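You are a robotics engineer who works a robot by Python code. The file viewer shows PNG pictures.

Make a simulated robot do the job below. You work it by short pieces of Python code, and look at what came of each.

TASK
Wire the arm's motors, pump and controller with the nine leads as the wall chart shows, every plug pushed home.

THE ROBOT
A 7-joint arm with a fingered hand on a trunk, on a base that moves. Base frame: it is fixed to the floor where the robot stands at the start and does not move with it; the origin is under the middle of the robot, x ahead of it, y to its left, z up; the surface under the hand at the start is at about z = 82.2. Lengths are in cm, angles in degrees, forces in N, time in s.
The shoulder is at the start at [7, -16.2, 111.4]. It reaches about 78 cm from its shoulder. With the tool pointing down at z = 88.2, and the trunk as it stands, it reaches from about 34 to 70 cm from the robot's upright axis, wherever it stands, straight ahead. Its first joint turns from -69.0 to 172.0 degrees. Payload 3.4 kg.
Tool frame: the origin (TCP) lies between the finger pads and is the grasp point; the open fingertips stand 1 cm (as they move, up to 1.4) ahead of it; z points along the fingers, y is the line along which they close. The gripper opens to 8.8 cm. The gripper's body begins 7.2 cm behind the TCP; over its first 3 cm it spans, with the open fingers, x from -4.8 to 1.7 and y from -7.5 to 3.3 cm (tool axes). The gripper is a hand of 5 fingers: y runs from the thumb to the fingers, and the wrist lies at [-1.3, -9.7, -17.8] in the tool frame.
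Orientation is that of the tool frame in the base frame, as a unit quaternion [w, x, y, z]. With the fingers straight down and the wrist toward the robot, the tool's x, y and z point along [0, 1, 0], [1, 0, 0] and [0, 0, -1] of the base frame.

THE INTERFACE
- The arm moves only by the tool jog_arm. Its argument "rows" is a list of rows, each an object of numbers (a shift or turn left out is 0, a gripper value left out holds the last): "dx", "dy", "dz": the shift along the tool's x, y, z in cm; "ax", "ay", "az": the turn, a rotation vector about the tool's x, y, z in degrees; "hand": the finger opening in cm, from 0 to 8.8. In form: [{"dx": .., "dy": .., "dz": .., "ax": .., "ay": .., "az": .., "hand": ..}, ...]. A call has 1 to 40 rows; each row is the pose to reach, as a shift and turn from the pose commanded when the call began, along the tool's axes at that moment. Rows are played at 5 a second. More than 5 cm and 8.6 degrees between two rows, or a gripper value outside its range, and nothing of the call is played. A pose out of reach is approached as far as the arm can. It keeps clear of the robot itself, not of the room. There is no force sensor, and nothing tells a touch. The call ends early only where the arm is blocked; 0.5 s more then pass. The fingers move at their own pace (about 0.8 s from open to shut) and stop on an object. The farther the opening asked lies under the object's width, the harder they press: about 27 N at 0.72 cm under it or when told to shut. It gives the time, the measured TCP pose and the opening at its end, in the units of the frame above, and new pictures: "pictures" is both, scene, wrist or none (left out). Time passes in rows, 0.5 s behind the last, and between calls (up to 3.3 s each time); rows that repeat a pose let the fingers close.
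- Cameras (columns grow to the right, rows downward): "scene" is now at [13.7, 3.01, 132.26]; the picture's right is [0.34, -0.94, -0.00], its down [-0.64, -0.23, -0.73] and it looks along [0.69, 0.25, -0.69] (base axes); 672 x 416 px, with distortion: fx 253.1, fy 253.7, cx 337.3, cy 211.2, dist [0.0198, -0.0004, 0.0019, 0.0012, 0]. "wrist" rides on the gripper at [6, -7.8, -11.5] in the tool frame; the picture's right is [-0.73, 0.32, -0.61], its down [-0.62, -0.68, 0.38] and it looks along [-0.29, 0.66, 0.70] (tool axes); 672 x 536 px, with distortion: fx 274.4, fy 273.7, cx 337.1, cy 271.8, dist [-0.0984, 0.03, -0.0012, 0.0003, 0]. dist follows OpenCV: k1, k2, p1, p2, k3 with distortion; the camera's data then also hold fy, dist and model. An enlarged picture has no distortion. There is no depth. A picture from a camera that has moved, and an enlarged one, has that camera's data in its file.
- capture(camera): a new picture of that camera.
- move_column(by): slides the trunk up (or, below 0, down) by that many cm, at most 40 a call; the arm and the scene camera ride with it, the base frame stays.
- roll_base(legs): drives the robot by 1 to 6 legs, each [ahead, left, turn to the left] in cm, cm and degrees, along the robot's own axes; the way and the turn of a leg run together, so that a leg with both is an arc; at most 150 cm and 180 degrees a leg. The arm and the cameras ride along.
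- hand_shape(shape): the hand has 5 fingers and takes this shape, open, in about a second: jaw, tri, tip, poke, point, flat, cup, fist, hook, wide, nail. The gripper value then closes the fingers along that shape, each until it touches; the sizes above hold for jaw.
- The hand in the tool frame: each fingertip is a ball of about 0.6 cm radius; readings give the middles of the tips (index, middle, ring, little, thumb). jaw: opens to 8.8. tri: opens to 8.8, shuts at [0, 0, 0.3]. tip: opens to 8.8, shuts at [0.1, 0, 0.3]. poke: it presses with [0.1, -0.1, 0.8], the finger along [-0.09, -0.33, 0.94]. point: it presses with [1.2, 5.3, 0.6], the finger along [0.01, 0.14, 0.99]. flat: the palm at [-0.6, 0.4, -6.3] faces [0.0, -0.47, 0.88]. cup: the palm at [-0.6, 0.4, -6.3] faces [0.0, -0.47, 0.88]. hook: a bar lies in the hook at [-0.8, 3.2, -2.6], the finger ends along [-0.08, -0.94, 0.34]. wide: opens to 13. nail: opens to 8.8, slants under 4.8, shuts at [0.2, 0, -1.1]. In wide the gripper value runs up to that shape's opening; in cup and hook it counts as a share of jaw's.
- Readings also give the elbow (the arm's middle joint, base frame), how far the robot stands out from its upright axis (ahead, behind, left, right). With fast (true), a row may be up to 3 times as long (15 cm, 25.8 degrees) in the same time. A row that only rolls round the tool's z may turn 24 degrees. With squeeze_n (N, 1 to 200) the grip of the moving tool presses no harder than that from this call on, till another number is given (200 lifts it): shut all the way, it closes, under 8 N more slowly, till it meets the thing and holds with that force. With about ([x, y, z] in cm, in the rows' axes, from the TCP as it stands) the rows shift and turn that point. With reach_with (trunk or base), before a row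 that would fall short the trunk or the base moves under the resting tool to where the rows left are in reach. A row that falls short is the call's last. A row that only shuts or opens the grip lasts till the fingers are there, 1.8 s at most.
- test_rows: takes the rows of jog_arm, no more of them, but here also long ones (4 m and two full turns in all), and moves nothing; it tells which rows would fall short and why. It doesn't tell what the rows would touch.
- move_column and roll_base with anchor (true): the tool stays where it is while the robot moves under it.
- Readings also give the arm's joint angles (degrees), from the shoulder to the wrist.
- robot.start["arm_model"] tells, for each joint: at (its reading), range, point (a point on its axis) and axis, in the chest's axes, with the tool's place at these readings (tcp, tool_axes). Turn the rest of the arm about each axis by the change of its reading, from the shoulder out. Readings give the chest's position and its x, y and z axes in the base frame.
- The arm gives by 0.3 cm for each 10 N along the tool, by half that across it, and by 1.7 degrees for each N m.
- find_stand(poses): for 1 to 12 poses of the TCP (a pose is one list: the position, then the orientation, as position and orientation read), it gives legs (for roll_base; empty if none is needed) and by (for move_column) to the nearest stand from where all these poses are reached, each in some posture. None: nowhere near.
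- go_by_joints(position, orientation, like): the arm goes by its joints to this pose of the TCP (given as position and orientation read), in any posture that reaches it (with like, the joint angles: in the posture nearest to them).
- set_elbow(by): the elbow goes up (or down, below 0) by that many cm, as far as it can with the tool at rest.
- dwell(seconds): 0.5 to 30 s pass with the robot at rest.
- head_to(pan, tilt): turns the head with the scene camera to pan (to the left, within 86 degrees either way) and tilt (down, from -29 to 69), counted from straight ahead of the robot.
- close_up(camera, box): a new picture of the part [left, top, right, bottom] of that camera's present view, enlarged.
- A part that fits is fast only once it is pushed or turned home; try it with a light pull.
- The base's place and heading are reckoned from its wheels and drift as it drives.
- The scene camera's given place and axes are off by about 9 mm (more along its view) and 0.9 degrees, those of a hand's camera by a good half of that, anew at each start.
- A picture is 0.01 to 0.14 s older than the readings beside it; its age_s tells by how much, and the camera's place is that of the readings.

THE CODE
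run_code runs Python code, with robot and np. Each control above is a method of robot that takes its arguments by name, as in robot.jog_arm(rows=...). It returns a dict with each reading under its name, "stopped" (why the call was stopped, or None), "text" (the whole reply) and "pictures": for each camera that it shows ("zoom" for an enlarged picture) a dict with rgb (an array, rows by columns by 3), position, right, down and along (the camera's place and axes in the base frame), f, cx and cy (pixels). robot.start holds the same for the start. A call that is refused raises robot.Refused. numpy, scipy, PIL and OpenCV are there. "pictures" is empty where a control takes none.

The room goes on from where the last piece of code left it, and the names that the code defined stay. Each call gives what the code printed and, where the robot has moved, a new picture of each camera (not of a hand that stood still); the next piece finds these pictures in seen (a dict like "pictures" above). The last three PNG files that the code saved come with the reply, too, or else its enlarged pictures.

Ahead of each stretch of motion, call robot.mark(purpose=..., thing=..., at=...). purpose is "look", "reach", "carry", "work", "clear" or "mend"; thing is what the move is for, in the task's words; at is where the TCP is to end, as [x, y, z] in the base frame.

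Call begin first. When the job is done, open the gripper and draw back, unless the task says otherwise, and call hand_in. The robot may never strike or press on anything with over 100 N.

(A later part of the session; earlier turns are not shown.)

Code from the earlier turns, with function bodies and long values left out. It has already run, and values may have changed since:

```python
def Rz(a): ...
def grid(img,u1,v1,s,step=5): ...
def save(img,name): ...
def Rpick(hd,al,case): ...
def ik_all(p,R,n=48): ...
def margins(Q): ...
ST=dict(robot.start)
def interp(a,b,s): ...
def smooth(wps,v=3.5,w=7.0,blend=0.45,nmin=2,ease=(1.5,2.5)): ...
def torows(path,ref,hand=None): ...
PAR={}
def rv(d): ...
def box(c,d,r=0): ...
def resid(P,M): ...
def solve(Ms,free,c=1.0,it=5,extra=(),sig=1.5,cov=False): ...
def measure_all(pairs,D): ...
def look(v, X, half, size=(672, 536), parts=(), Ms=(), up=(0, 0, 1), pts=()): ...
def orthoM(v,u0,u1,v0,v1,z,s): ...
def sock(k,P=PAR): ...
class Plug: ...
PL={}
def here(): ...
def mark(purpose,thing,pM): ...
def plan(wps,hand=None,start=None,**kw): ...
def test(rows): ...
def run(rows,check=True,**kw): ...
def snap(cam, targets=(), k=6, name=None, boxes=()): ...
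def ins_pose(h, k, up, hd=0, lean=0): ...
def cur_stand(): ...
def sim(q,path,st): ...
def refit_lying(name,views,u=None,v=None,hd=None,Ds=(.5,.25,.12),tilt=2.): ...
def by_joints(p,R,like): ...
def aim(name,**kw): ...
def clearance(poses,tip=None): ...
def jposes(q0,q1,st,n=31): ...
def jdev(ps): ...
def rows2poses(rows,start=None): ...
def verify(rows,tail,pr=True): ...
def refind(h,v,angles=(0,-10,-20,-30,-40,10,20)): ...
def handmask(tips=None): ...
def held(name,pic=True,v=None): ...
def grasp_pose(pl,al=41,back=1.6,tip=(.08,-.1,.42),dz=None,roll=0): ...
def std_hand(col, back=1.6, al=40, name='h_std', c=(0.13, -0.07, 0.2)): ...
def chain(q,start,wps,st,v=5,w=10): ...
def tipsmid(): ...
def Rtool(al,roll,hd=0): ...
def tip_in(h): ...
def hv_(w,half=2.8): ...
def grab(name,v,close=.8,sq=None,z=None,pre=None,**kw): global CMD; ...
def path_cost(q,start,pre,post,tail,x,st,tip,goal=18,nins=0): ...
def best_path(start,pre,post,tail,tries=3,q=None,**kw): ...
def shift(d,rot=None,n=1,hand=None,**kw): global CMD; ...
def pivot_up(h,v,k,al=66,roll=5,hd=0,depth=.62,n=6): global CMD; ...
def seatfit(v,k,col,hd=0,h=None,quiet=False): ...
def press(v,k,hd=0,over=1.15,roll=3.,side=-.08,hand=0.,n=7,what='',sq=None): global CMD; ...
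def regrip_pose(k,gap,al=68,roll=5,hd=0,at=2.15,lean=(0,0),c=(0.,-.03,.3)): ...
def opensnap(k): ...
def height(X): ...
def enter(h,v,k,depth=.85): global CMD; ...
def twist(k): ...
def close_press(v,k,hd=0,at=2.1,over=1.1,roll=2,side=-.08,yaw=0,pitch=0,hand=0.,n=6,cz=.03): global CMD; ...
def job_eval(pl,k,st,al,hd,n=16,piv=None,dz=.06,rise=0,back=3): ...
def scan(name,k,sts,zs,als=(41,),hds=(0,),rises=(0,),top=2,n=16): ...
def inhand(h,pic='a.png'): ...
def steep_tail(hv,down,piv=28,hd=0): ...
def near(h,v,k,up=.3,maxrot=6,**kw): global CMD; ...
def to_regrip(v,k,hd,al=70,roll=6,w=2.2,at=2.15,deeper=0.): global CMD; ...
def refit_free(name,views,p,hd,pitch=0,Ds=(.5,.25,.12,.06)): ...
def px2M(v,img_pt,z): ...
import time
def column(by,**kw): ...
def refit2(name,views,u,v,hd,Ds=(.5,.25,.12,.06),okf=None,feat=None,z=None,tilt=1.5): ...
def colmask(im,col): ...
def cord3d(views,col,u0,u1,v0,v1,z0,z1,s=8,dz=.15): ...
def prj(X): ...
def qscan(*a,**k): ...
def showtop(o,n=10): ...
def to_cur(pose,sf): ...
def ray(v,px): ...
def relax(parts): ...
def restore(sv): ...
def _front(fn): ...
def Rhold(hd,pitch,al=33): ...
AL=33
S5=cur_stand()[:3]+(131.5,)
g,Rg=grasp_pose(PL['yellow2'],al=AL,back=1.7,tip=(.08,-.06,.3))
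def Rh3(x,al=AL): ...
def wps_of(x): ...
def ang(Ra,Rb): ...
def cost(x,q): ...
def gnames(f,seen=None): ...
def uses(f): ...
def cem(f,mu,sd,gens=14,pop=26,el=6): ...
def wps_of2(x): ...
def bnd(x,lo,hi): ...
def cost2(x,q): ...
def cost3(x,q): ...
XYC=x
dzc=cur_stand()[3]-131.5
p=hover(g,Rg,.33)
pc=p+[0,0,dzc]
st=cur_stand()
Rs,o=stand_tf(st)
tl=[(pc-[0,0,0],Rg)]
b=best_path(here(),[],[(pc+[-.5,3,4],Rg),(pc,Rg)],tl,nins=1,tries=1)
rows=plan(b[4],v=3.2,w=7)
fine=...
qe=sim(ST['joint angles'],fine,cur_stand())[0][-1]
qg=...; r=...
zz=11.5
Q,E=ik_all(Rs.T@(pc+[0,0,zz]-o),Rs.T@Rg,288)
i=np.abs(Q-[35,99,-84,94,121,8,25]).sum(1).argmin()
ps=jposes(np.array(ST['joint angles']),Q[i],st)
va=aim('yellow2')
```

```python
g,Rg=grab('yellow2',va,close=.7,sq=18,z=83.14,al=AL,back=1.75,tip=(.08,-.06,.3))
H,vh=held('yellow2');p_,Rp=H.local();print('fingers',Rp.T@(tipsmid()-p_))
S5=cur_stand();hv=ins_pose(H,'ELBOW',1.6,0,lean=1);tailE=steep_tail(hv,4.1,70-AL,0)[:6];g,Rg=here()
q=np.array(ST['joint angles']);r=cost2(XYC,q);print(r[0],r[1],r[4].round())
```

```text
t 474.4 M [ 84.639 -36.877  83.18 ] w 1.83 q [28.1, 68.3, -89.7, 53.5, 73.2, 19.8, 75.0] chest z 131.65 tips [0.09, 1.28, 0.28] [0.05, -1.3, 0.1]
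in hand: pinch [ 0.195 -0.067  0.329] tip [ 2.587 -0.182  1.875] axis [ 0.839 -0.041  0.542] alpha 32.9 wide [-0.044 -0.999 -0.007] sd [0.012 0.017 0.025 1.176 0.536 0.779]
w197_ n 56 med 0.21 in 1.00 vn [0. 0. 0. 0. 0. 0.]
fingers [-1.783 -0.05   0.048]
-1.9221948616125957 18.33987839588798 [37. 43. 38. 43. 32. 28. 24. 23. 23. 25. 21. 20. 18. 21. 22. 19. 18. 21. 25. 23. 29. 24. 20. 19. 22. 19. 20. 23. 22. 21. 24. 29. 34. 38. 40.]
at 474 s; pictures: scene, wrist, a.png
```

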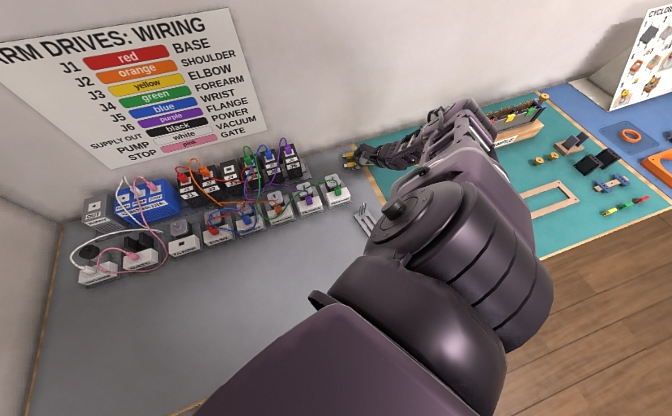

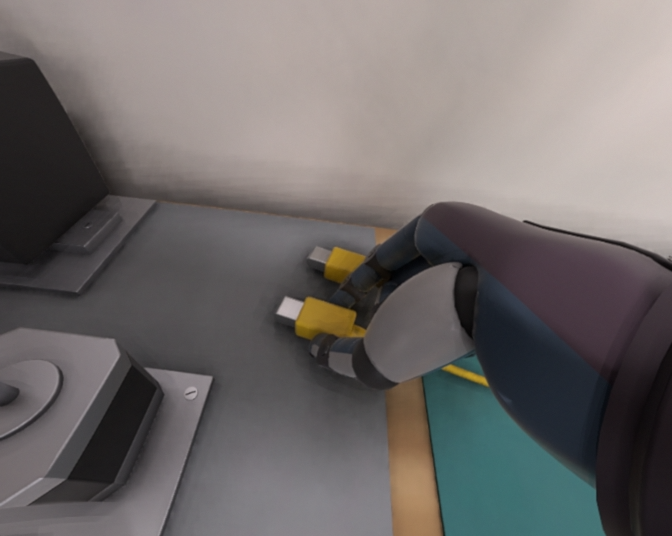

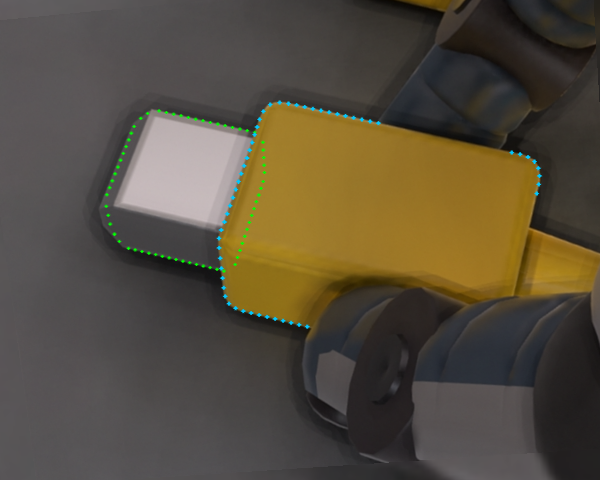

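```python
w=wps_of2(XYC)
rows=plan(w[:3],v=3.4,w=7);print(len(rows))
rest=smooth([w[2]]+w[3:],v=7,w=14)
ok=verify(rows,rest+tailE[:1]) if len(rows)+len(rest)<40 else None
print(len(rest),ok)
if ok is None:
    ps=rows2poses(rows);al=ps[1::2]+rest;print(len(al),test(torows(al[:40],here())))
    Q,E,er=sim(q,[x_ for a,b_ in zip([here()]+(ps+rest)[:-1],ps+rest) for x_ in (interp(a,b_,.5),b_)],S5);print(margins(Q).round()[::3],Q[::8].round())
```

```text
20
20 None
30 every row is in reach
[39. 50. 62. 54. 47. 40. 34. 30. 27. 24. 23. 23. 23. 24. 26. 22. 19. 24. 19. 21. 27. 26. 20. 20. 19. 25. 35.] [[ 28.  69. -89.  54.  74.  19.  74.]
 [ 28.  90. -81.  83. 103.  11.  47.]
 [ 32. 109. -76. 100. 119.   7.  41.]
 [ 58. 120. -78. 105. 121. -10.  43.]
 [ 70. 124. -67. 103. 130. -23.  43.]
 [ 71. 123. -57. 100. 134. -29.  46.]
 [ 67. 103. -36. 110. 145. -52.  51.]
 [ 51.  80. -33. 124. 139. -51.  15.]
 [ 40.  69. -48. 120.  98. -40. -15.]
 [ 36.  35. -63. 116.   2. -62.   6.]]
at 474 s; pictures: scene, wrist
```

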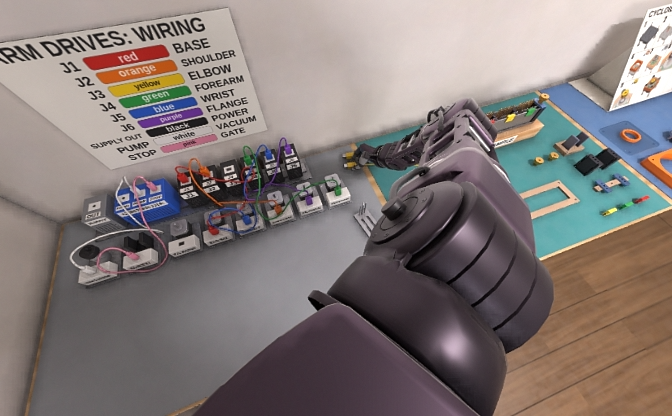

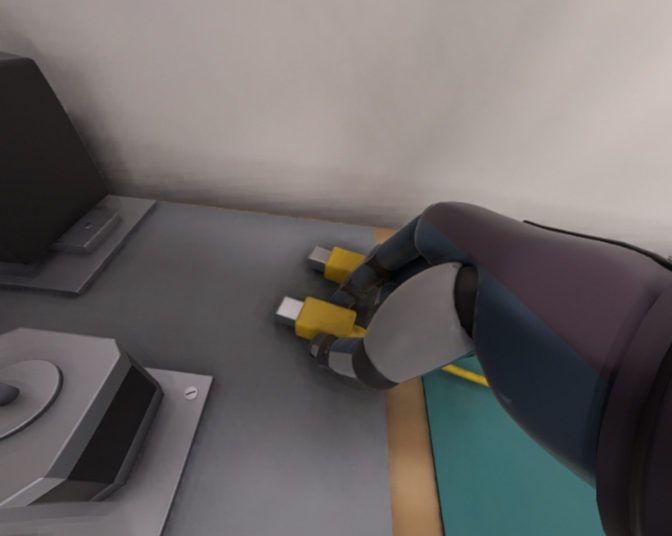

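```python
mark('carry','yellow lead to ELBOW',w[2][0]);run(rows);CMD=w[2]
vs=snap('scene',[np.array([82,-42,88.]),np.array([82,-42,100.])],k=5)
save(look(vs,np.array([82,-42,92.]),14,(700,700),pts=[np.array([82,-42,z]) for z in (82.2,87,92,97)]),'a.png')
```

```text
t 479.6 M [ 81.496 -39.084 141.92 ] w 1.33 q [72.1, 123.4, -58.1, 99.8, 131.7, -27.6, 47.1] chest z 131.67 tips [0.1, 1.18, 0.35] [0.06, -1.07, 0.15]
at 480 s; pictures: scene, wrist, a.png
```

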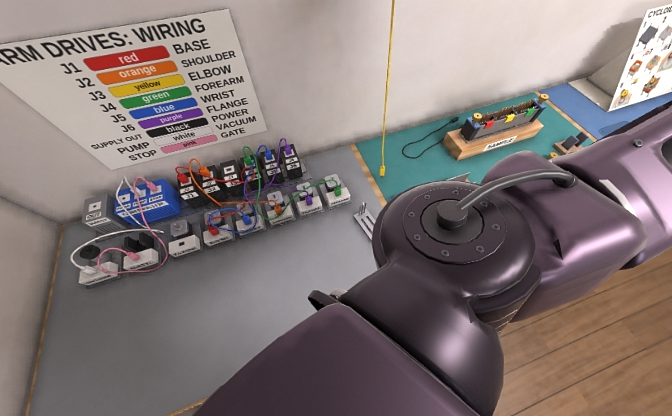

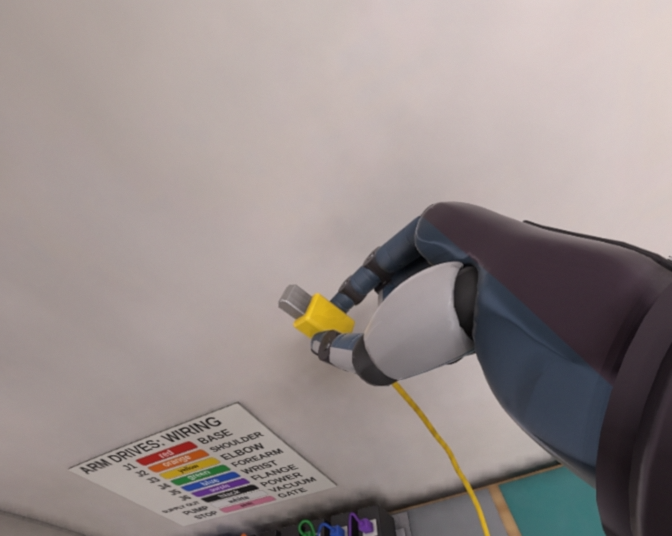

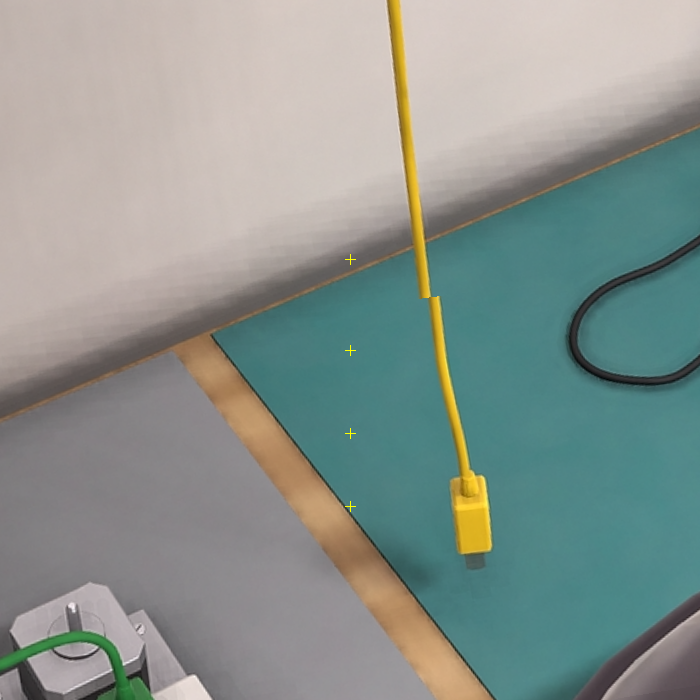

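```python
t,R=here();vh=snap('wrist',[t+R@np.array([.8,0,1.1])]);vh['mask']=handmask()
save(look(vh,t+R@np.array([.8,0,1.1]),3.5,(700,560),parts=[H.body,H.tip]),'b.png')
r_=refind(H,vh,angles=(0,-10,-20,-30,10,20,30));print(r_ if not isinstance(r_,list) else len(r_))
p_,Rp=H.local();print(p_,Rp.round(2),'fingers',Rp.T@(tipsmid()-p_),'alpha',np.degrees(np.arctan2(Rp[2,0],Rp[0,0])))
save(look(vh,t+R@np.array([.8,0,1.1]),3.5,(700,560),parts=[H.body,H.tip]),'c.png')
```

```text
points 46
None
[ 1.793 -0.131  0.217] [[ 1.    0.03 -0.04]
 [ 0.04 -1.    0.04]
 [-0.04 -0.04 -1.  ]] fingers [-1.705 -0.247  0.048] alpha -2.356973962763973
at 484 s; pictures: b.png, c.png
```

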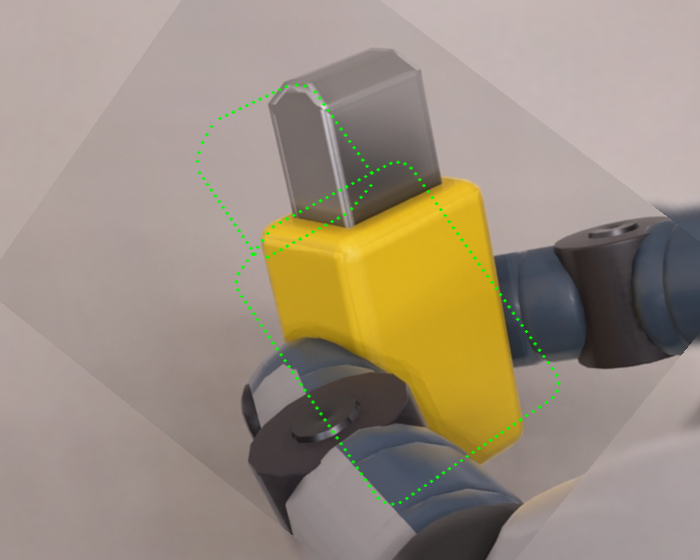

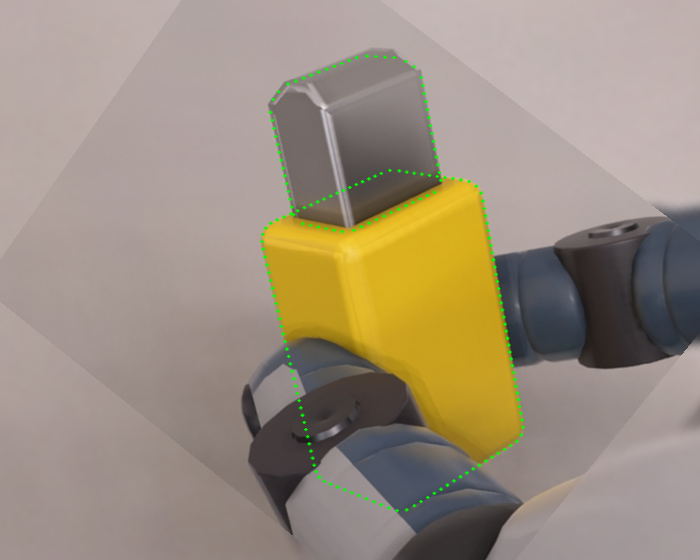

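```python
print(ST['clock'],here()[0]);q=np.array(ST['joint angles']);start=here();S5=cur_stand()
Rf=Rtool(24,0,0);hv=(sock('ELBOW')+[0,0,2.2]-Rf@tip_in(H),Rf);print(hv[0])
tailE=[(hv[0]-[0,0,1.8],Rf),(sock('ELBOW')+[-.2,0,2.4],Rtool(40,2,0)),(sock('ELBOW')+[-.2,0,2.4],Rtool(55,4,0)),(sock('ELBOW')+[-.1,0,2.7],Rtool(70,6,0)),(sock('ELBOW')+[-.1,0,1],Rtool(70,8,0))]
def wps4(x):
    o3=x[:12].reshape(4,3);u4,u5,v5,L6,z6,u7,v7=x[12:19]
    P5=np.array([u5,v5,141.]);d=np.radians(o3[1,0]-180);P6=P5+[L6*np.cos(d),L6*np.sin(d),0];P6[2]=z6
    Ps=[np.array([u4,-21,148]),P5,P6,np.array([u7,v7,101])]
    return [(start[0]+[-1.5,4,5],start[1])]+[(p_,Rh3(a)) for p_,a in zip(Ps,o3)]+[(hv[0]+[-3,-2,2.5],hv[1]),hv]
def cost4(x,q):
    w=wps4(x);Q,m,ix,ps=chain(q,start,w+tailE,S5,8,14);rot=sum(ang(a[1],b_[1]) for a,b_ in zip(w[:-1],w[1:]));o3=x[:12].reshape(4,3)
    pen=bnd(o3[1,0],125,165)*.5+bnd(o3[0,1],42,90)+bnd(o3[1,1],42,90)+bnd(o3[2,1],32,90)+bnd(o3[3,1],-25,90)*.5+np.maximum(0,abs(o3[:3,2])-15).sum()*.3
    pen+=2*(bnd(x[12],70,76)+bnd(x[13],50,57)+bnd(x[14],-10,6)+bnd(x[15],10,16)+bnd(x[16],112,120)+bnd(x[17],60,69)+bnd(x[18],-5,14))
    return -min(m.min(),20)+rot*.04+pen+np.abs(np.diff(Q,axis=0)).sum()*.004,m.min(),Q,w,m
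def costR(x):
    a=cost4(x,q);return a
t0=time.time();mu=np.array([104,46,10,149,44,-3,160,34,-10,170,-20,-5,73,56,-2,11,116,66,5.])
r,x=cem(costR,mu,np.r_[np.tile([10,6,6.],4),1.5,1.5,4,1.5,2,2,4],gens=26,pop=30);print(round(r[0],1),round(r[1]),x.round().tolist(),time.time()-t0)
print(r[4].round());print(r[2][::3].round().astype(int).tolist());XYD=x
```

```text
479.6 [ 81.496 -39.084 141.92 ]
[75.089 17.384 90.678]
-6.6 20 [95.0, 45.0, -5.0, 150.0, 43.0, -2.0, 149.0, 32.0, -2.0, 163.0, -13.0, -6.0, 75.0, 56.0, 5.0, 10.0, 115.0, 67.0, 4.0] 35.45591735839844
[24. 20. 25. 28. 25. 23. 25. 23. 21. 23. 22. 25. 30. 29. 29. 30. 32. 33. 32. 29. 26. 24. 23. 24. 26. 27. 26. 27. 29. 32. 36. 41. 42. 44.]
[[73, 123, -58, 99, 132, -28, 47], [67, 115, -40, 107, 136, -35, 53], [67, 95, -34, 118, 139, -40, 52], [73, 56, -41, 121, 122, -47, 63], [41, 63, -37, 114, 128, -49, 20], [39, 57, -46, 106, 106, -51, 2], [43, 48, -59, 109, 61, -49, 9], [40, 34, -66, 108, 13, -57, 12], [36, 20, -75, 87, -33, -55, 13], [38, 15, -74, 70, -29, -42, 19], [45, 20, -76, 73, 7, -35, 11], [52, 21, -85, 64, 38, -21, 1]]
at 484 s; pictures: none, as the robot has not moved
```

```python
w=wps4(XYD);w[0]=(start[0]+[-2.5,3,6],w[0][1]);w[1]=(np.array([71,-23,149.]),w[1][1]);w[2]=(np.array([56,3,141.]),w[2][1])
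Q,m,ix,ps=chain(q,start,w+tailE,S5,4,7);print(m.round())
rows=plan(w[:3],v=2.8,w=7,ease=(6,7));ps=rows2poses(rows);print(len(rows),np.linalg.norm(np.diff([start[0]]+[a[0] for a in ps],axis=0),axis=1).round(1))
rest=smooth([w[2]]+w[3:],v=7,w=14);print(test(torows((ps[1::2]+rest)[:40],here())),test(rows))
```

```text
[24. 21. 19. 21. 23. 25. 22. 20. 19. 18. 18. 20. 19. 18. 19. 21. 20. 21. 23. 25. 29. 32. 32. 32. 32. 33. 34. 35. 36. 36. 36. 35. 33. 31. 28. 26. 25. 24. 23.
 23. 23. 24. 24. 28. 29. 28. 29. 30. 31. 33. 36. 38. 41. 45. 45. 44.]
26 [0.2 0.7 1.1 1.6 2.  2.5 2.7 2.7 2.7 2.7 2.7 2.7 2.7 2.7 2.7 2.7 2.7 2.7 2.7 2.5 2.1 1.7 1.4 1.  0.6 0.2]
every row is in reach every row is in reach
at 488 s; pictures: scene, wrist
```

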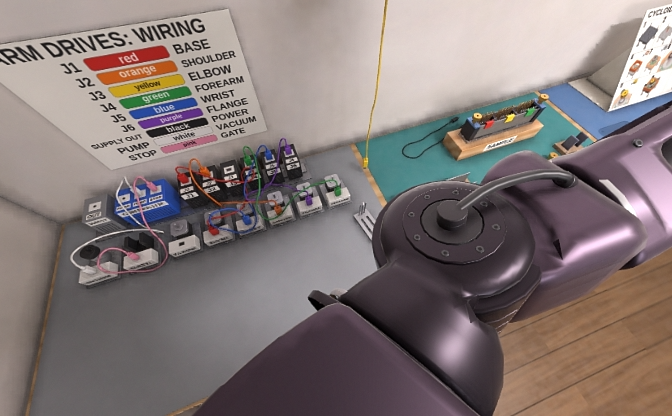

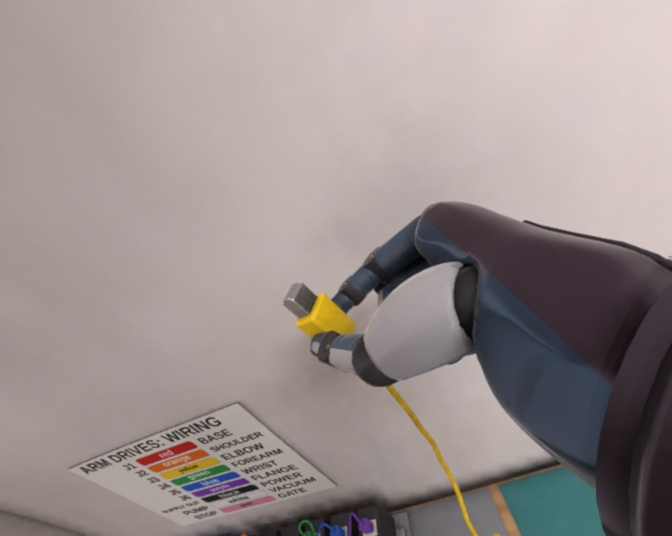

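```python
o3=XYD[:12].reshape(4,3).copy();bestw=None
for dp in (22,16,10,5,0):
    w2=list(w)
    for j,f in ((1,.7),(2,1),(3,.8)): w2[j]=(w[j][0],Rh3(o3[j-1]+[0,dp*f,0]))
    Q,m,ix,ps=chain(q,start,w2+tailE,S5,4,7);print(dp,m.min().round())
    if m.min()>=13: bestw=w2;break
w=bestw
rows=plan(w[:3],v=2.8,w=7,ease=(6,7))
mark('carry','yellow lead to ELBOW',w[2][0]);run(rows);CMD=w[2]
vs=snap('scene',[np.array([57,2,86.])],k=5)
save(look(vs,np.array([57,2,87.]),10,(700,700),pts=[np.array([57,2,z]) for z in (82.2,87,92)]),'a.png')
```

```text
22 -50.0
16 -2.0
10 10.0
5 15.0
t 494.2 M [ 56.038   3.015 141.04 ] w 1.34 q [78.7, 64.9, -51.2, 124.8, 136.3, -37.1, 53.4] chest z 131.55 tips [0.06, 1.14, 0.26] [0.04, -1.06, 0.22]
at 495 s; pictures: scene, wrist, a.png
```

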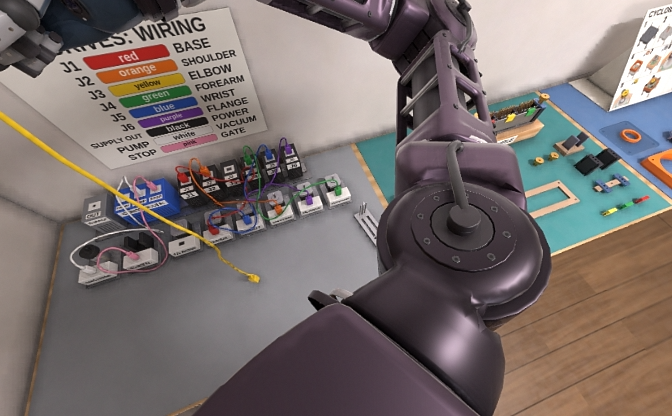

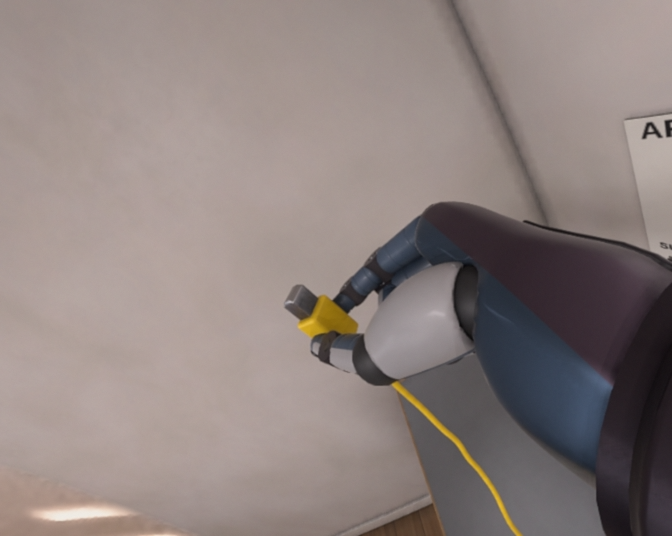

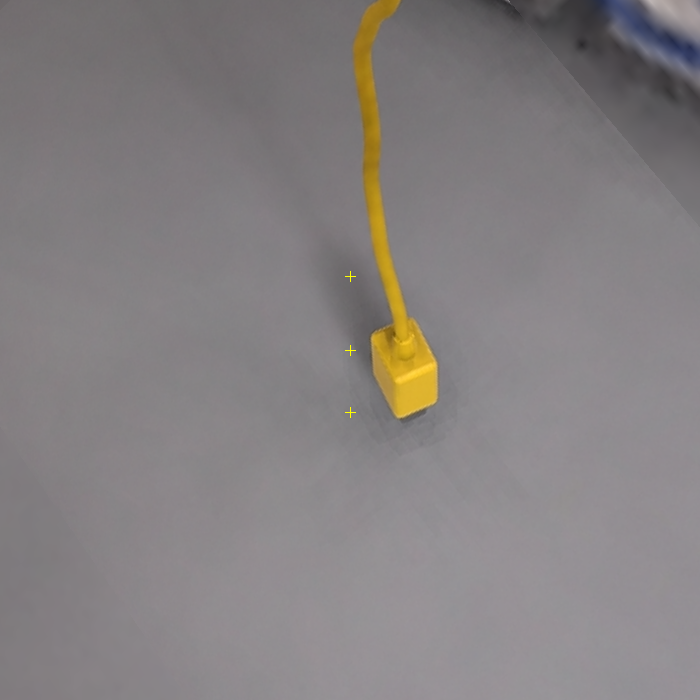

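```python
q=np.array(ST['joint angles']);start=here()
Hq=std_hand('yellow',1.7,-10,'h_nom');hv=(sock('ELBOW')+[0,0,3.]-Rf@tip_in(Hq),Rf)
w3=[(np.array([57,2,137.5]),interp(w[2],w[3],.1)[1]),(np.array([61.5,-2,130.]),interp(w[2],w[3],.35)[1]),(np.array([65,-3,115.]),w[3][1]),w[4],(hv[0]+[-3,-2,2.],hv[1]),hv]
Q,m,ix,ps=chain(q,start,w3+tailE,cur_stand(),4,7);print(m.round())
rows=plan(w3,v=3.,w=7.3,ease=(2,3));print(len(rows),test(rows),clearance(rows2poses(rows),tip_in(Hq)).round(1))
if m.min()>8 and len(rows)<=40:
    mark('carry','yellow lead to ELBOW',hv[0]);run(rows);CMD=hv
    t,R=here();vh=snap('wrist',[t+R@np.array([.8,0,1.1])]);vh['mask']=handmask();refind(H,vh,angles=(0,-10,-20,-30,10))
    p_,Rp=H.local();print('fingers',Rp.T@(tipsmid()-p_),'alpha',np.degrees(np.arctan2(Rp[2,0],Rp[0,0])))
    save(look(vh,t+R@np.array([.8,0,1.1]),4.5,(700,560),parts=[H.body,H.tip]),'a.png')
    vs=snap('scene',[np.array([58,2,83.]),np.array([68,6,83.])],k=4);save(grid(orthoM(vs,44,80,-14,22,82.9,16),80,22,16),'b.png')
```

```text
[19. 19. 20. 17. 14. 14. 15. 17. 18. 25. 32. 35. 37. 38. 37. 37. 37. 35. 34. 33. 33. 31. 28. 26. 24. 23. 22. 22. 22. 22. 26. 30. 30. 31. 32. 34. 36. 38. 41.
 44. 45. 45. 44.]
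32 every row is in reach [52.6 50.7 48.3 45.4 38.9 33.8 31.5 29.1 26.3 23.8 17.5 16.7 16.7 16.6 15.9 14.9 14.2 13.7 13.3 13.1 13.  12.8  5.9  5.3  5.3  4.7  4.1  4.6  1.8  3.2  3.2
  2.9]
t 505.1 M [75.109 17.124 91.08 ] w 1.24 q [43.9, 17.4, -84.5, 75.4, -31.2, -51.4, 23.7] chest z 131.44 tips [0.0, 1.23, 0.32] [0.01, -1.1, 0.23]
points 37
fingers [-1.609 -0.266  0.035] alpha -52.382881040794494
at 507 s; pictures: scene, wrist, a.png, b.png
```

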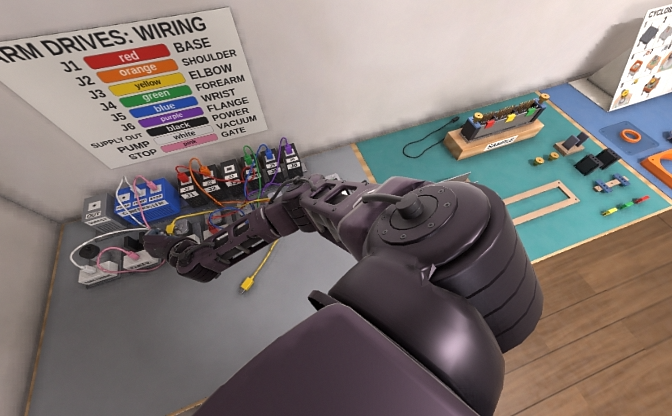

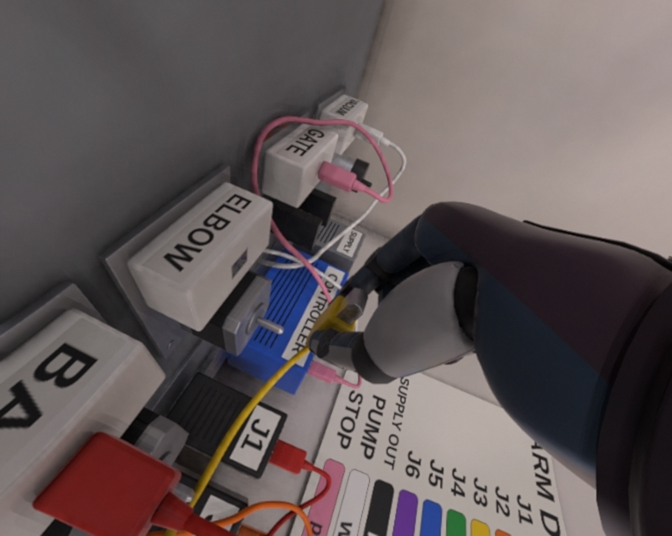

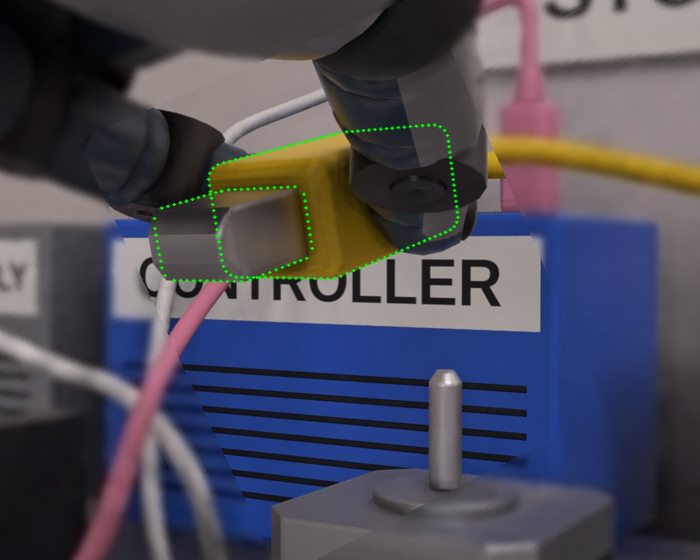

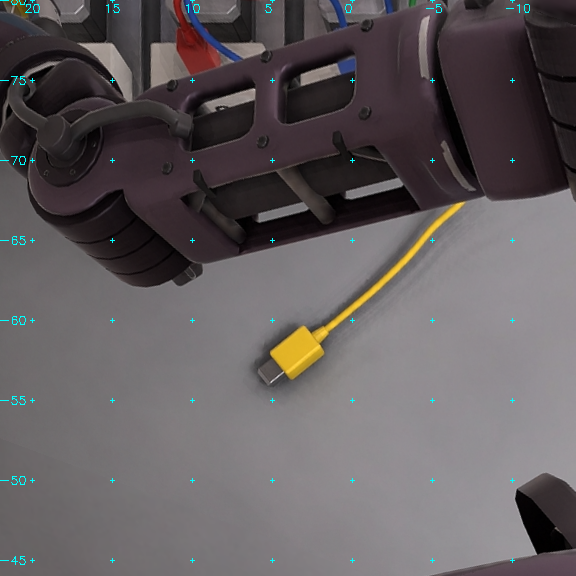

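```python
Ms=refit_lying('yellow1',[vs],u=57.2,v=4.4,hd=128);save(look(vs,PL['yellow1'].local()[0]+[1,-1,0],3.5,(500,400),Ms=Ms,parts=[PL['yellow1'].tip]),'a.png')
q=np.array(ST['joint angles']);start=here();st=cur_stand();c_=tipsmid();print(c_)
Hn=std_hand('yellow',1.6,36,'h_nom');hv=ins_pose(Hn,'ELBOW',1.6,0,lean=1);tl=steep_tail(hv,4.1,34,0)[:6]
def mend_wps(P,h_,a0=-50,a1=40):
    P=np.array(P,float);ps=[(P-Rpick(h_,a,'A')@c_,Rpick(h_,a,'A')) for a in np.linspace(a0,a1,7)]
    return [(start[0]+[-4,0,1],start[1]),(ps[0][0]+[1,0,4],ps[0][1])]+ps+[(ps[-1][0]+[0,0,4],ps[-1][1]),(hv[0]+[-3,0,1.6],hv[1]),hv]
for P in ((62,14,82.97),(62,18,82.97),(59,16,82.97)):
  for h_ in (135,150,165,180,195):
    w=mend_wps(P,h_);Q,m,ix,ps=chain(q,start,w+tl,st,4,8);cl=clearance(ps[:ix[-7]],None)
    print(P,h_,m.min().round(),Q[ix[2]].round(),Q[ix[8]].round(),Q[ix[11]].round(),np.sort(cl)[:1].round(1))
```

```text
yellow1 at [57.101  4.527 82.9  ] heading 128.8 pitch 0.0 roll -0.3 n 88 med 0.10 in 1.00
[0.005 0.065 0.275]
(62, 14, 82.97) 135 -11.0 [ 29.  -9. -73.  55. -33. -86.  44.] [ 25.  25. -57.  75.  64. -24.  21.] [ 41.  18. -74.  78. -16. -47.  12.] [-1.5]
(62, 14, 82.97) 150 -4.0 [ 28.   1. -78.  69. -32. -79.  37.] [ 31.  22. -57.  64.  93. -35. -15.] [ 43.  18. -78.  78. -16. -47.  15.] [-1.5]
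(62, 14, 82.97) 165 6.0 [ 29.   9. -83.  79. -31. -70.  32.] [ 40.  16. -62.  47. 109. -49. -38.] [ 47.  19. -84.  78. -15. -48.  21.] [-1.5]
(62, 14, 82.97) 180 -22.0 [ 31.  17. -87.  85. -30. -57.  28.] [ 49.   7. -74.  23. 124. -64. -59.] [ 55.  19. -98.  78. -12. -51.  32.] [-1.5]
(62, 14, 82.97) 195 -708.0 [ 34.  23. -90.  87. -30. -42.  25.] [  58.   -6. -190.    7.   53.   80.  103.] [  26.   -8. -203.  -55.  -22.   24.  144.] [-1.5]
(62, 18, 82.97) 135 -6.0 [ 34. -20. -72.  33. -32. -78.  48.] [ 27.  17. -53.  68.  62. -26.  18.] [ 40.  18. -73.  78. -16. -46.  11.] [-1.5]
(62, 18, 82.97) 150 -0.0 [ 31.  -8. -78.  56. -32. -75.  39.] [ 33.  13. -52.  55.  88. -38. -17.] [ 41.  18. -75.  78. -16. -47.  12.] [-1.5]
(62, 18, 82.97) 165 9.0 [ 31.   2. -82.  68. -30. -67.  33.] [ 43.   6. -55.  31. 104. -53. -43.] [ 44.  18. -80.  78. -15. -48.  17.] [-1.5]
(62, 18, 82.97) 180 -1115.0 [ 33.  10. -86.  76. -29. -56.  28.] [ 55. -10. -66.  -9. 120. -71. -71.] [ 52.  19. -93.  78. -13. -50.  28.] [-1.5]
(62, 18, 82.97) 195 -12683.0 [ 36.  17. -89.  80. -27. -41.  23.] [-1427.   272.  1258.  1490. -1998. -1961.  1006.] [ -455.   548.  1818.  1878. -2515. -1494.  -267.] [-1.5]
(59, 16, 82.97) 135 -12.0 [ 28. -15. -74.  48. -34. -86.  46.] [ 23.  21. -55.  77.  51. -25.  30.] [ 41.  18. -75.  78. -16. -47.  12.] [-1.5]
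(59, 16, 82.97) 150 -6.0 [ 27.  -5. -79.  64. -34. -81.  38.] [ 30.  20. -59.  67.  84. -32.  -7.] [ 43.  18. -77.  78. -16. -47.  15.] [-1.5]
(59, 16, 82.97) 165 4.0 [ 28.   4. -84.  76. -33. -72.  32.] [ 37.  15. -61.  52. 102. -46. -31.] [ 45.  19. -82.  78. -15. -48.  19.] [-1.5]
(59, 16, 82.97) 180 11.0 [ 30.  12. -88.  83. -31. -61.  28.] [ 47.   4. -71.  26. 118. -61. -55.] [ 52.  19. -93.  78. -13. -50.  29.] [-1.5]
(59, 16, 82.97) 195 -12542.0 [ 33.  19. -91.  87. -30. -46.  24.] [ 1096.  -139. -1431.   538.  1029.    96.   252.] [1141.  -51. -613.  798.  918.  401. -368.] [-1.5]
at 507 s; pictures: a.png
```

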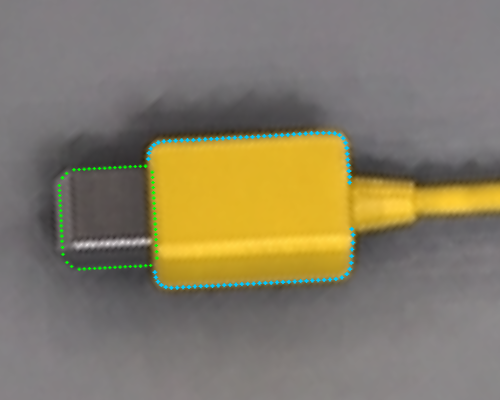

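```python
def mend_wps(P,h0,h1,a0=-30,a1=38):
    P=np.array(P,float);ps=[(P-Rpick(h_,a,'A')@c_,Rpick(h_,a,'A')) for a,h_ in zip(np.linspace(a0,a1,7),np.linspace(h0,h1,7))]
    return [(start[0]+[-4,-.5,1],interp(start,ps[0],.25)[1]),(ps[0][0]+[1,0,3.5],ps[0][1])]+ps+[(ps[-1][0]+[0,0,4],ps[-1][1]),(hv[0]+[-3,0,1.6],hv[1]),hv]
out=[]
for P in ((62,12,82.97),(60,12,82.97),(62,15,82.97)):
  for h0 in (160,170,180,190):
    for h1 in (125,140,155):
      for a0 in (-40,-25):
        w=mend_wps(P,h0,h1,a0);Q,m,ix,ps=chain(q,start,w+tl,st,4,8);out.append((m.min(),P,h0,h1,a0,Q[ix[2]].round(),Q[ix[8]].round(),Q[ix[11]].round()))
for o_x in sorted(out,key=lambda a:-a[0])[:14]: print(round(o_x[0]),*o_x[1:])
```

```text
25 (60, 12, 82.97) 190 140 -25 [ 39.  28. -88.  94.   7. -40.  16.] [ 33.  32. -75.  80.  62. -17.  31.] [ 47.  19. -84.  78. -15. -48.  21.]
25 (60, 12, 82.97) 190 140 -40 [ 34.  26. -88.  94. -17. -47.  23.] [ 33.  32. -75.  80.  62. -16.  32.] [ 47.  19. -85.  78. -15. -48.  21.]
25 (62, 15, 82.97) 190 140 -40 [ 37.  21. -87.  87. -14. -44.  21.] [ 36.  26. -74.  71.  74. -18.  19.] [ 48.  19. -86.  78. -14. -49.  22.]
25 (62, 15, 82.97) 190 140 -25 [ 43.  23. -88.  86.  12. -37.  13.] [ 37.  26. -74.  71.  74. -18.  20.] [ 48.  19. -86.  78. -14. -49.  22.]
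25 (62, 12, 82.97) 190 140 -25 [ 41.  28. -88.  91.  10. -37.  14.] [ 37.  32. -79.  76.  76. -14.  21.] [ 48.  19. -86.  78. -14. -49.  22.]
25 (62, 12, 82.97) 190 140 -40 [ 35.  27. -88.  92. -16. -44.  22.] [ 38.  32. -79.  76.  76. -14.  22.] [ 48.  19. -87.  78. -14. -49.  23.]
25 (62, 12, 82.97) 180 140 -25 [ 37.  26. -83.  92.   3. -46.  21.] [ 35.  31. -74.  76.  75. -17.  19.] [ 47.  19. -84.  78. -15. -48.  20.]
25 (62, 15, 82.97) 180 140 -25 [ 38.  21. -82.  86.   5. -46.  20.] [ 34.  25. -69.  71.  73. -20.  17.] [ 46.  19. -83.  78. -15. -48.  20.]
24 (62, 15, 82.97) 180 155 -25 [ 38.  21. -82.  86.   5. -46.  20.] [ 38.  21. -67.  59. 103. -34. -22.] [ 49.  19. -89.  78. -14. -49.  24.]
24 (62, 12, 82.97) 180 155 -25 [ 37.  26. -83.  92.   3. -46.  21.] [ 38.  27. -71.  65. 106. -32. -22.] [ 51.  19. -91.  78. -14. -49.  26.]
24 (60, 12, 82.97) 180 140 -25 [ 35.  25. -83.  94.   1. -49.  23.] [ 31.  31. -72.  80.  63. -18.  29.] [ 46.  19. -83.  78. -15. -48.  19.]
24 (60, 12, 82.97) 180 155 -25 [ 35.  25. -83.  94.   1. -49.  23.] [ 37.  28. -73.  70. 102. -28. -16.] [ 50.  19. -90.  78. -14. -49.  26.]
23 (62, 15, 82.97) 190 155 -40 [ 37.  21. -87.  87. -14. -44.  21.] [ 40.  22. -72.  59. 107. -32. -23.] [ 53.  19. -94.  78. -13. -50.  29.]
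23 (60, 12, 82.97) 190 155 -25 [ 39.  28. -88.  94.   7. -40.  16.] [ 39.  29. -77.  70. 106. -26. -18.] [ 53.  19. -94.  78. -13. -50.  29.]
at 507 s; pictures: none, as the robot has not moved
```

```python
w=mend_wps((62,14,82.97),180,142,-28,38)
mv=smooth([start]+w[:3],v=2.6,w=7,ease=(1.5,3))+smooth(w[2:9],v=2.,w=7.5,blend=.2,ease=(1,1))
rows=torows(mv,start);print(len(rows),verify(rows,w[9:]+tl[:1]))
print(np.array([a[0][2]+(a[1]@c_)[2] for a in mv]).round(2))
mark('mend','yellow lead plug for ELBOW',w[8][0]);run(rows);CMD=w[8]
t,R=here();vh=snap('wrist',[t+R@np.array([.8,0,1.1])]);vh['mask']=handmask()
Hq=std_hand('yellow',1.6,30,'h_yellow2b');H=Hq;refind(H,vh,angles=(0,-10,10,-20,-30))
p_,Rp=H.local();print('fingers',Rp.T@(tipsmid()-p_),'alpha',np.degrees(np.arctan2(Rp[2,0],Rp[0,0])),Rp[:,1])
save(look(vh,t+R@np.array([.8,0,1.1]),3.5,(700,560),parts=[H.body,H.tip]),'a.png')
```

```text
[ 44.  18. -84.  78. -29. -52.  23.]
   [ 43.  22. -83.  91. -11. -56.  19.]
   [ 40.  24. -82.  94.   3. -52.  20.]
   [ 37.  22. -83.  89.  -0. -48.  22.]
   [ 39.  22. -79.  86.  16. -46.  24.]
   [ 39.  24. -76.  82.  35. -40.  26.]
   [ 38.  26. -73.  77.  55. -29.  23.]
   [ 35.  27. -71.  72.  80. -20.  11.]
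end [ 35.  27. -71.  72.  80. -20.  11.] margin 23.0 max step 6.0
every row is in reach
22 True
[91.14 91.59 91.24 90.08 88.88 87.68 86.22 84.46 83.34 82.97 82.97 82.97 82.97 82.97 82.97 82.97 82.97 82.97 82.97 82.97 82.97 82.97]
t 516.0 M [62.235 13.94  83.26 ] w 0.65 q [34.4, 26.8, -69.7, 71.8, 78.4, -21.3, 11.5] chest z 131.49 tips [0.12, 1.01, 0.4] [-0.01, -0.92, 0.28]
points 61
fingers [-1.423 -0.098 -0.153] alpha 36.47059822237387 [-0.122 -0.984 -0.126]
at 516 s; pictures: scene, wrist, a.png
```

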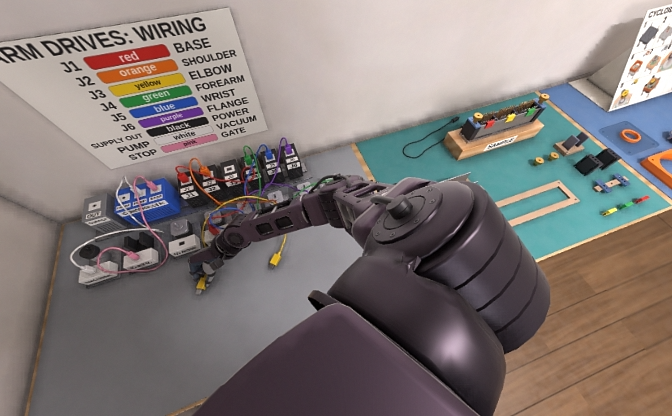

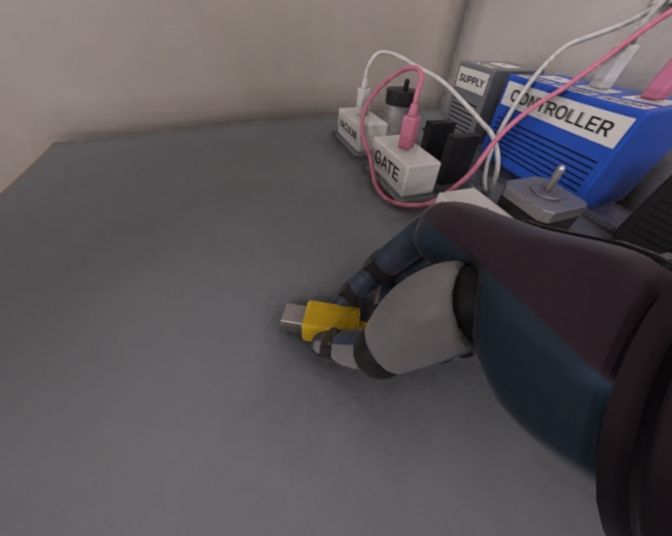

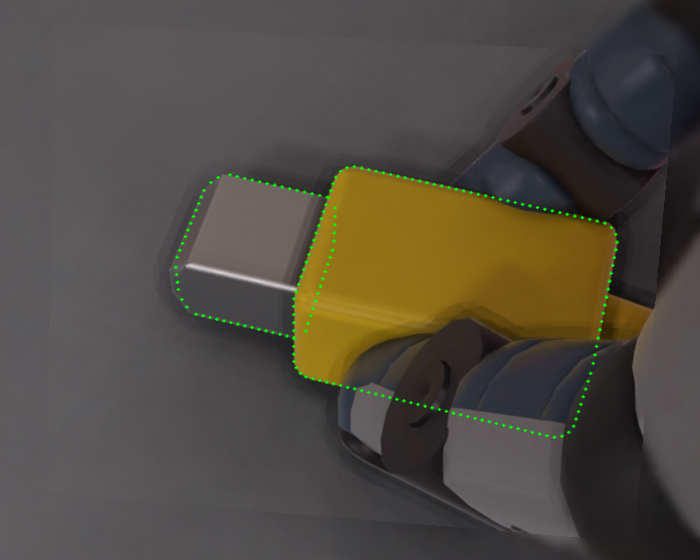

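```python
t,R=here();p_,Rp=H.local();pw=t+R@p_;aw=R@Rp[:,0];hw=np.degrees(np.arctan2(aw[1],aw[0]));print(pw,hw,np.degrees(np.arcsin(aw[2])))
shift([0,0,.15],n=1,hand=2.8)
PL['yellow2']=Plug('yellow2#70','yellow',[pw[0],pw[1],82.9],Rz(np.radians(hw)))
va=aim('yellow2');g,Rg=grasp_pose(PL['yellow2'],al=37,back=1.7,tip=(.08,-.06,.3));print(g,here()[0],ang(Rg,here()[1]))
```

```text
[60.766 14.714 83.215] 152.0118727858348 1.373358775974321
t 516.8 M [62.177 13.958 83.32 ] w 2.32 q [34.4, 27.0, -69.7, 72.2, 77.7, -21.5, 12.2] chest z 131.49 tips [0.09, 1.88, 0.44] [0.02, -2.02, 0.28]
yellow2 at [61.421 14.569 82.886] heading 176.0 pitch -0.4 roll -0.9 n 25 med 0.38 in 0.56
[63.364 14.494 83.14 ] [62.177 13.958 83.32 ] 33.93874608616
at 517 s; pictures: scene, wrist, a.png
```

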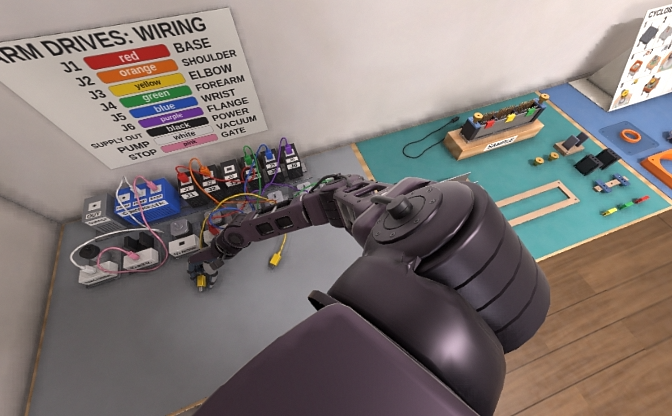

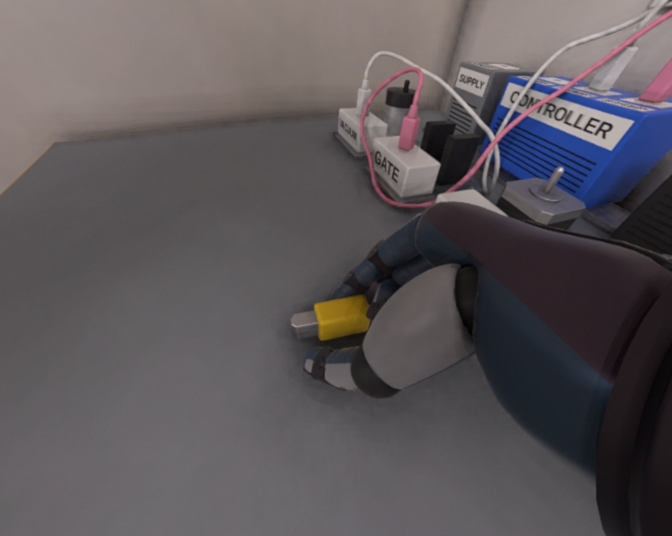

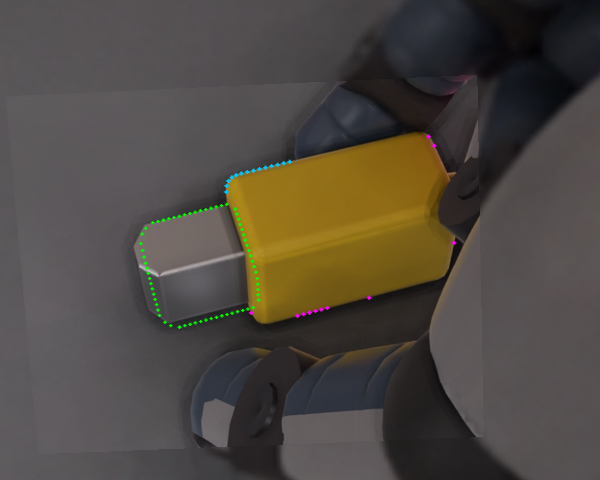

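```python
va['mask']=[]
vs=snap('scene',[np.array([62,14,83.]),np.array([70,13,85.])])
best=None
for hd_ in (172,182):
  for roll in (0,):
    Ms=refit_free('yellow2',[va,vs],[61.3,14.5,82.95],hd_,Ds=(.4,.2,.1,.06))
pl=PL['yellow2']
save(look(va,pl.local()[0]+[1,0,0],3.5,(600,480),Ms=[M for M in Ms],parts=[pl.body,pl.tip]),'a.png') if 0 else save(look(va,pl.local()[0]+[1,0,0],3.5,(600,480),parts=[pl.body,pl.tip]),'a.png')
save(look(vs,pl.local()[0]+[4,-1,1],8,(700,600),parts=[pl.body,pl.tip]),'b.png')
```

```text
yellow2 at [61.343 14.4   83.209] heading 176.8 pitch 1.4 roll -20.6 n 168 med 0.32 in 0.90 [0.01 0.02 0.03 0.44 0.94 0.39]
yellow2 at [61.34  14.407 83.199] heading 176.7 pitch 1.2 roll -20.6 n 170 med 0.35 in 0.89 [0.01 0.02 0.04 0.44 0.92 0.38]
at 517 s; pictures: a.png, b.png
```

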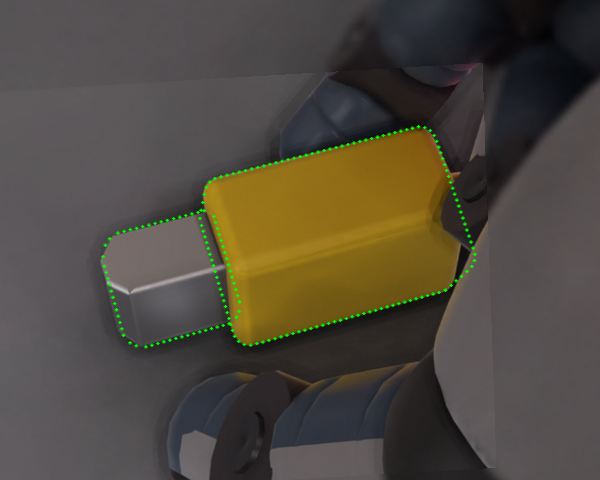

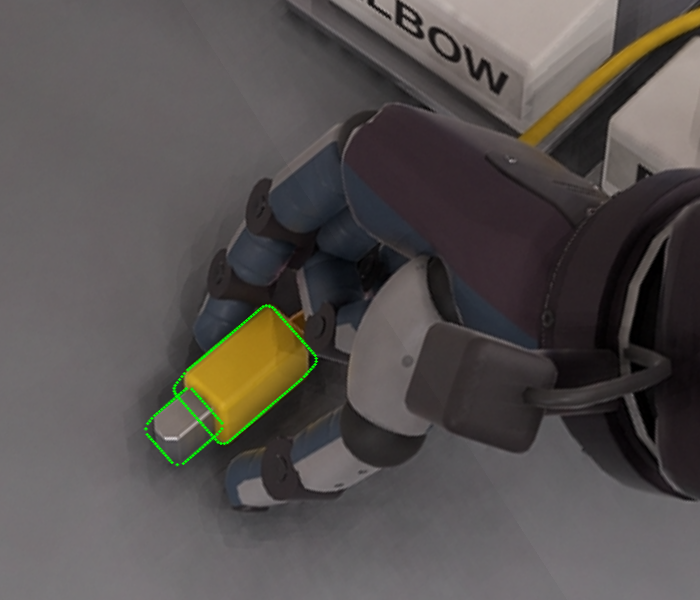

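```python
def fit_roll(name,views,p,hd,roll,Ds=(.3,.15,.08,.05),pitch=0):
    old=PL[name];k=int(old.name.split('#')[1])+1 if '#' in old.name else 1
    n=Plug('%s#%d'%(name,k),old.col,p,Rz(np.radians(hd))@rv([0,pitch,0])@rv([roll,0,0]),sig=[1,1,.4,15,15,15]);PL[name]=n
    def onmat(P): p,R=n.local(P);L,W,Hh=P[n.dn][:3];X=box([-L/2,0,0],[L,W,Hh],P['fil'][0])@R.T+p;return np.array([(X[:,2].min()-P['fil'][0]-P['ztab'][0])/.1])
    for D in Ds:
        Ms=measure_all([(w_,n.body) for w_ in views],D);solve(Ms,[n.pn],c=2,it=4,extra=[(onmat,[n.pn])])
    r=np.concatenate([resid(PAR,M) for M in Ms]);p,R=n.local()
    print(name,p.round(2),'heading %.1f'%n.heading(),'pitch %.1f roll %.1f'%(np.degrees(np.arcsin(R[2,0])),np.degrees(np.arctan2(R[2,1],R[2,2]))),'n',len(r),'med %.2f'%np.median(abs(r)),'in',(abs(r)<1.).sum());return n,(abs(r)<1.).sum()
c=[fit_roll('yellow2',[va,vs],[61.3,14.45,83.15],177,r_) for r_ in (-20,-45,-70,-90,70,45)]
pl=PL['yellow2']=max(c,key=lambda a:a[1])[0]
save(look(va,pl.local()[0]+[1,0,0],3.,(600,480),parts=[pl.body,pl.tip]),'a.png')
save(look(vs,pl.local()[0]+[1,0,0],3.,(600,480),parts=[pl.body,pl.tip]),'b.png')
```

```text
yellow2 [61.34 14.4  83.22] heading 176.6 pitch 1.0 roll -20.8 n 167 med 0.27 in 138
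yellow2 [61.24 14.38 83.34] heading 176.3 pitch 0.2 roll -42.4 n 161 med 1.12 in 75
yellow2 [61.33 14.45 83.14] heading 175.7 pitch -0.4 roll -90.7 n 175 med 0.45 in 156
yellow2 [61.33 14.45 83.14] heading 175.7 pitch -0.4 roll -90.7 n 174 med 0.44 in 156
yellow2 [61.33 14.45 83.14] heading 175.7 pitch -0.5 roll 89.2 n 174 med 0.44 in 156
yellow2 [61.34 14.46 83.21] heading 170.5 pitch -8.3 roll 28.4 n 167 med 1.28 in 67
at 517 s; pictures: a.png, b.png
```

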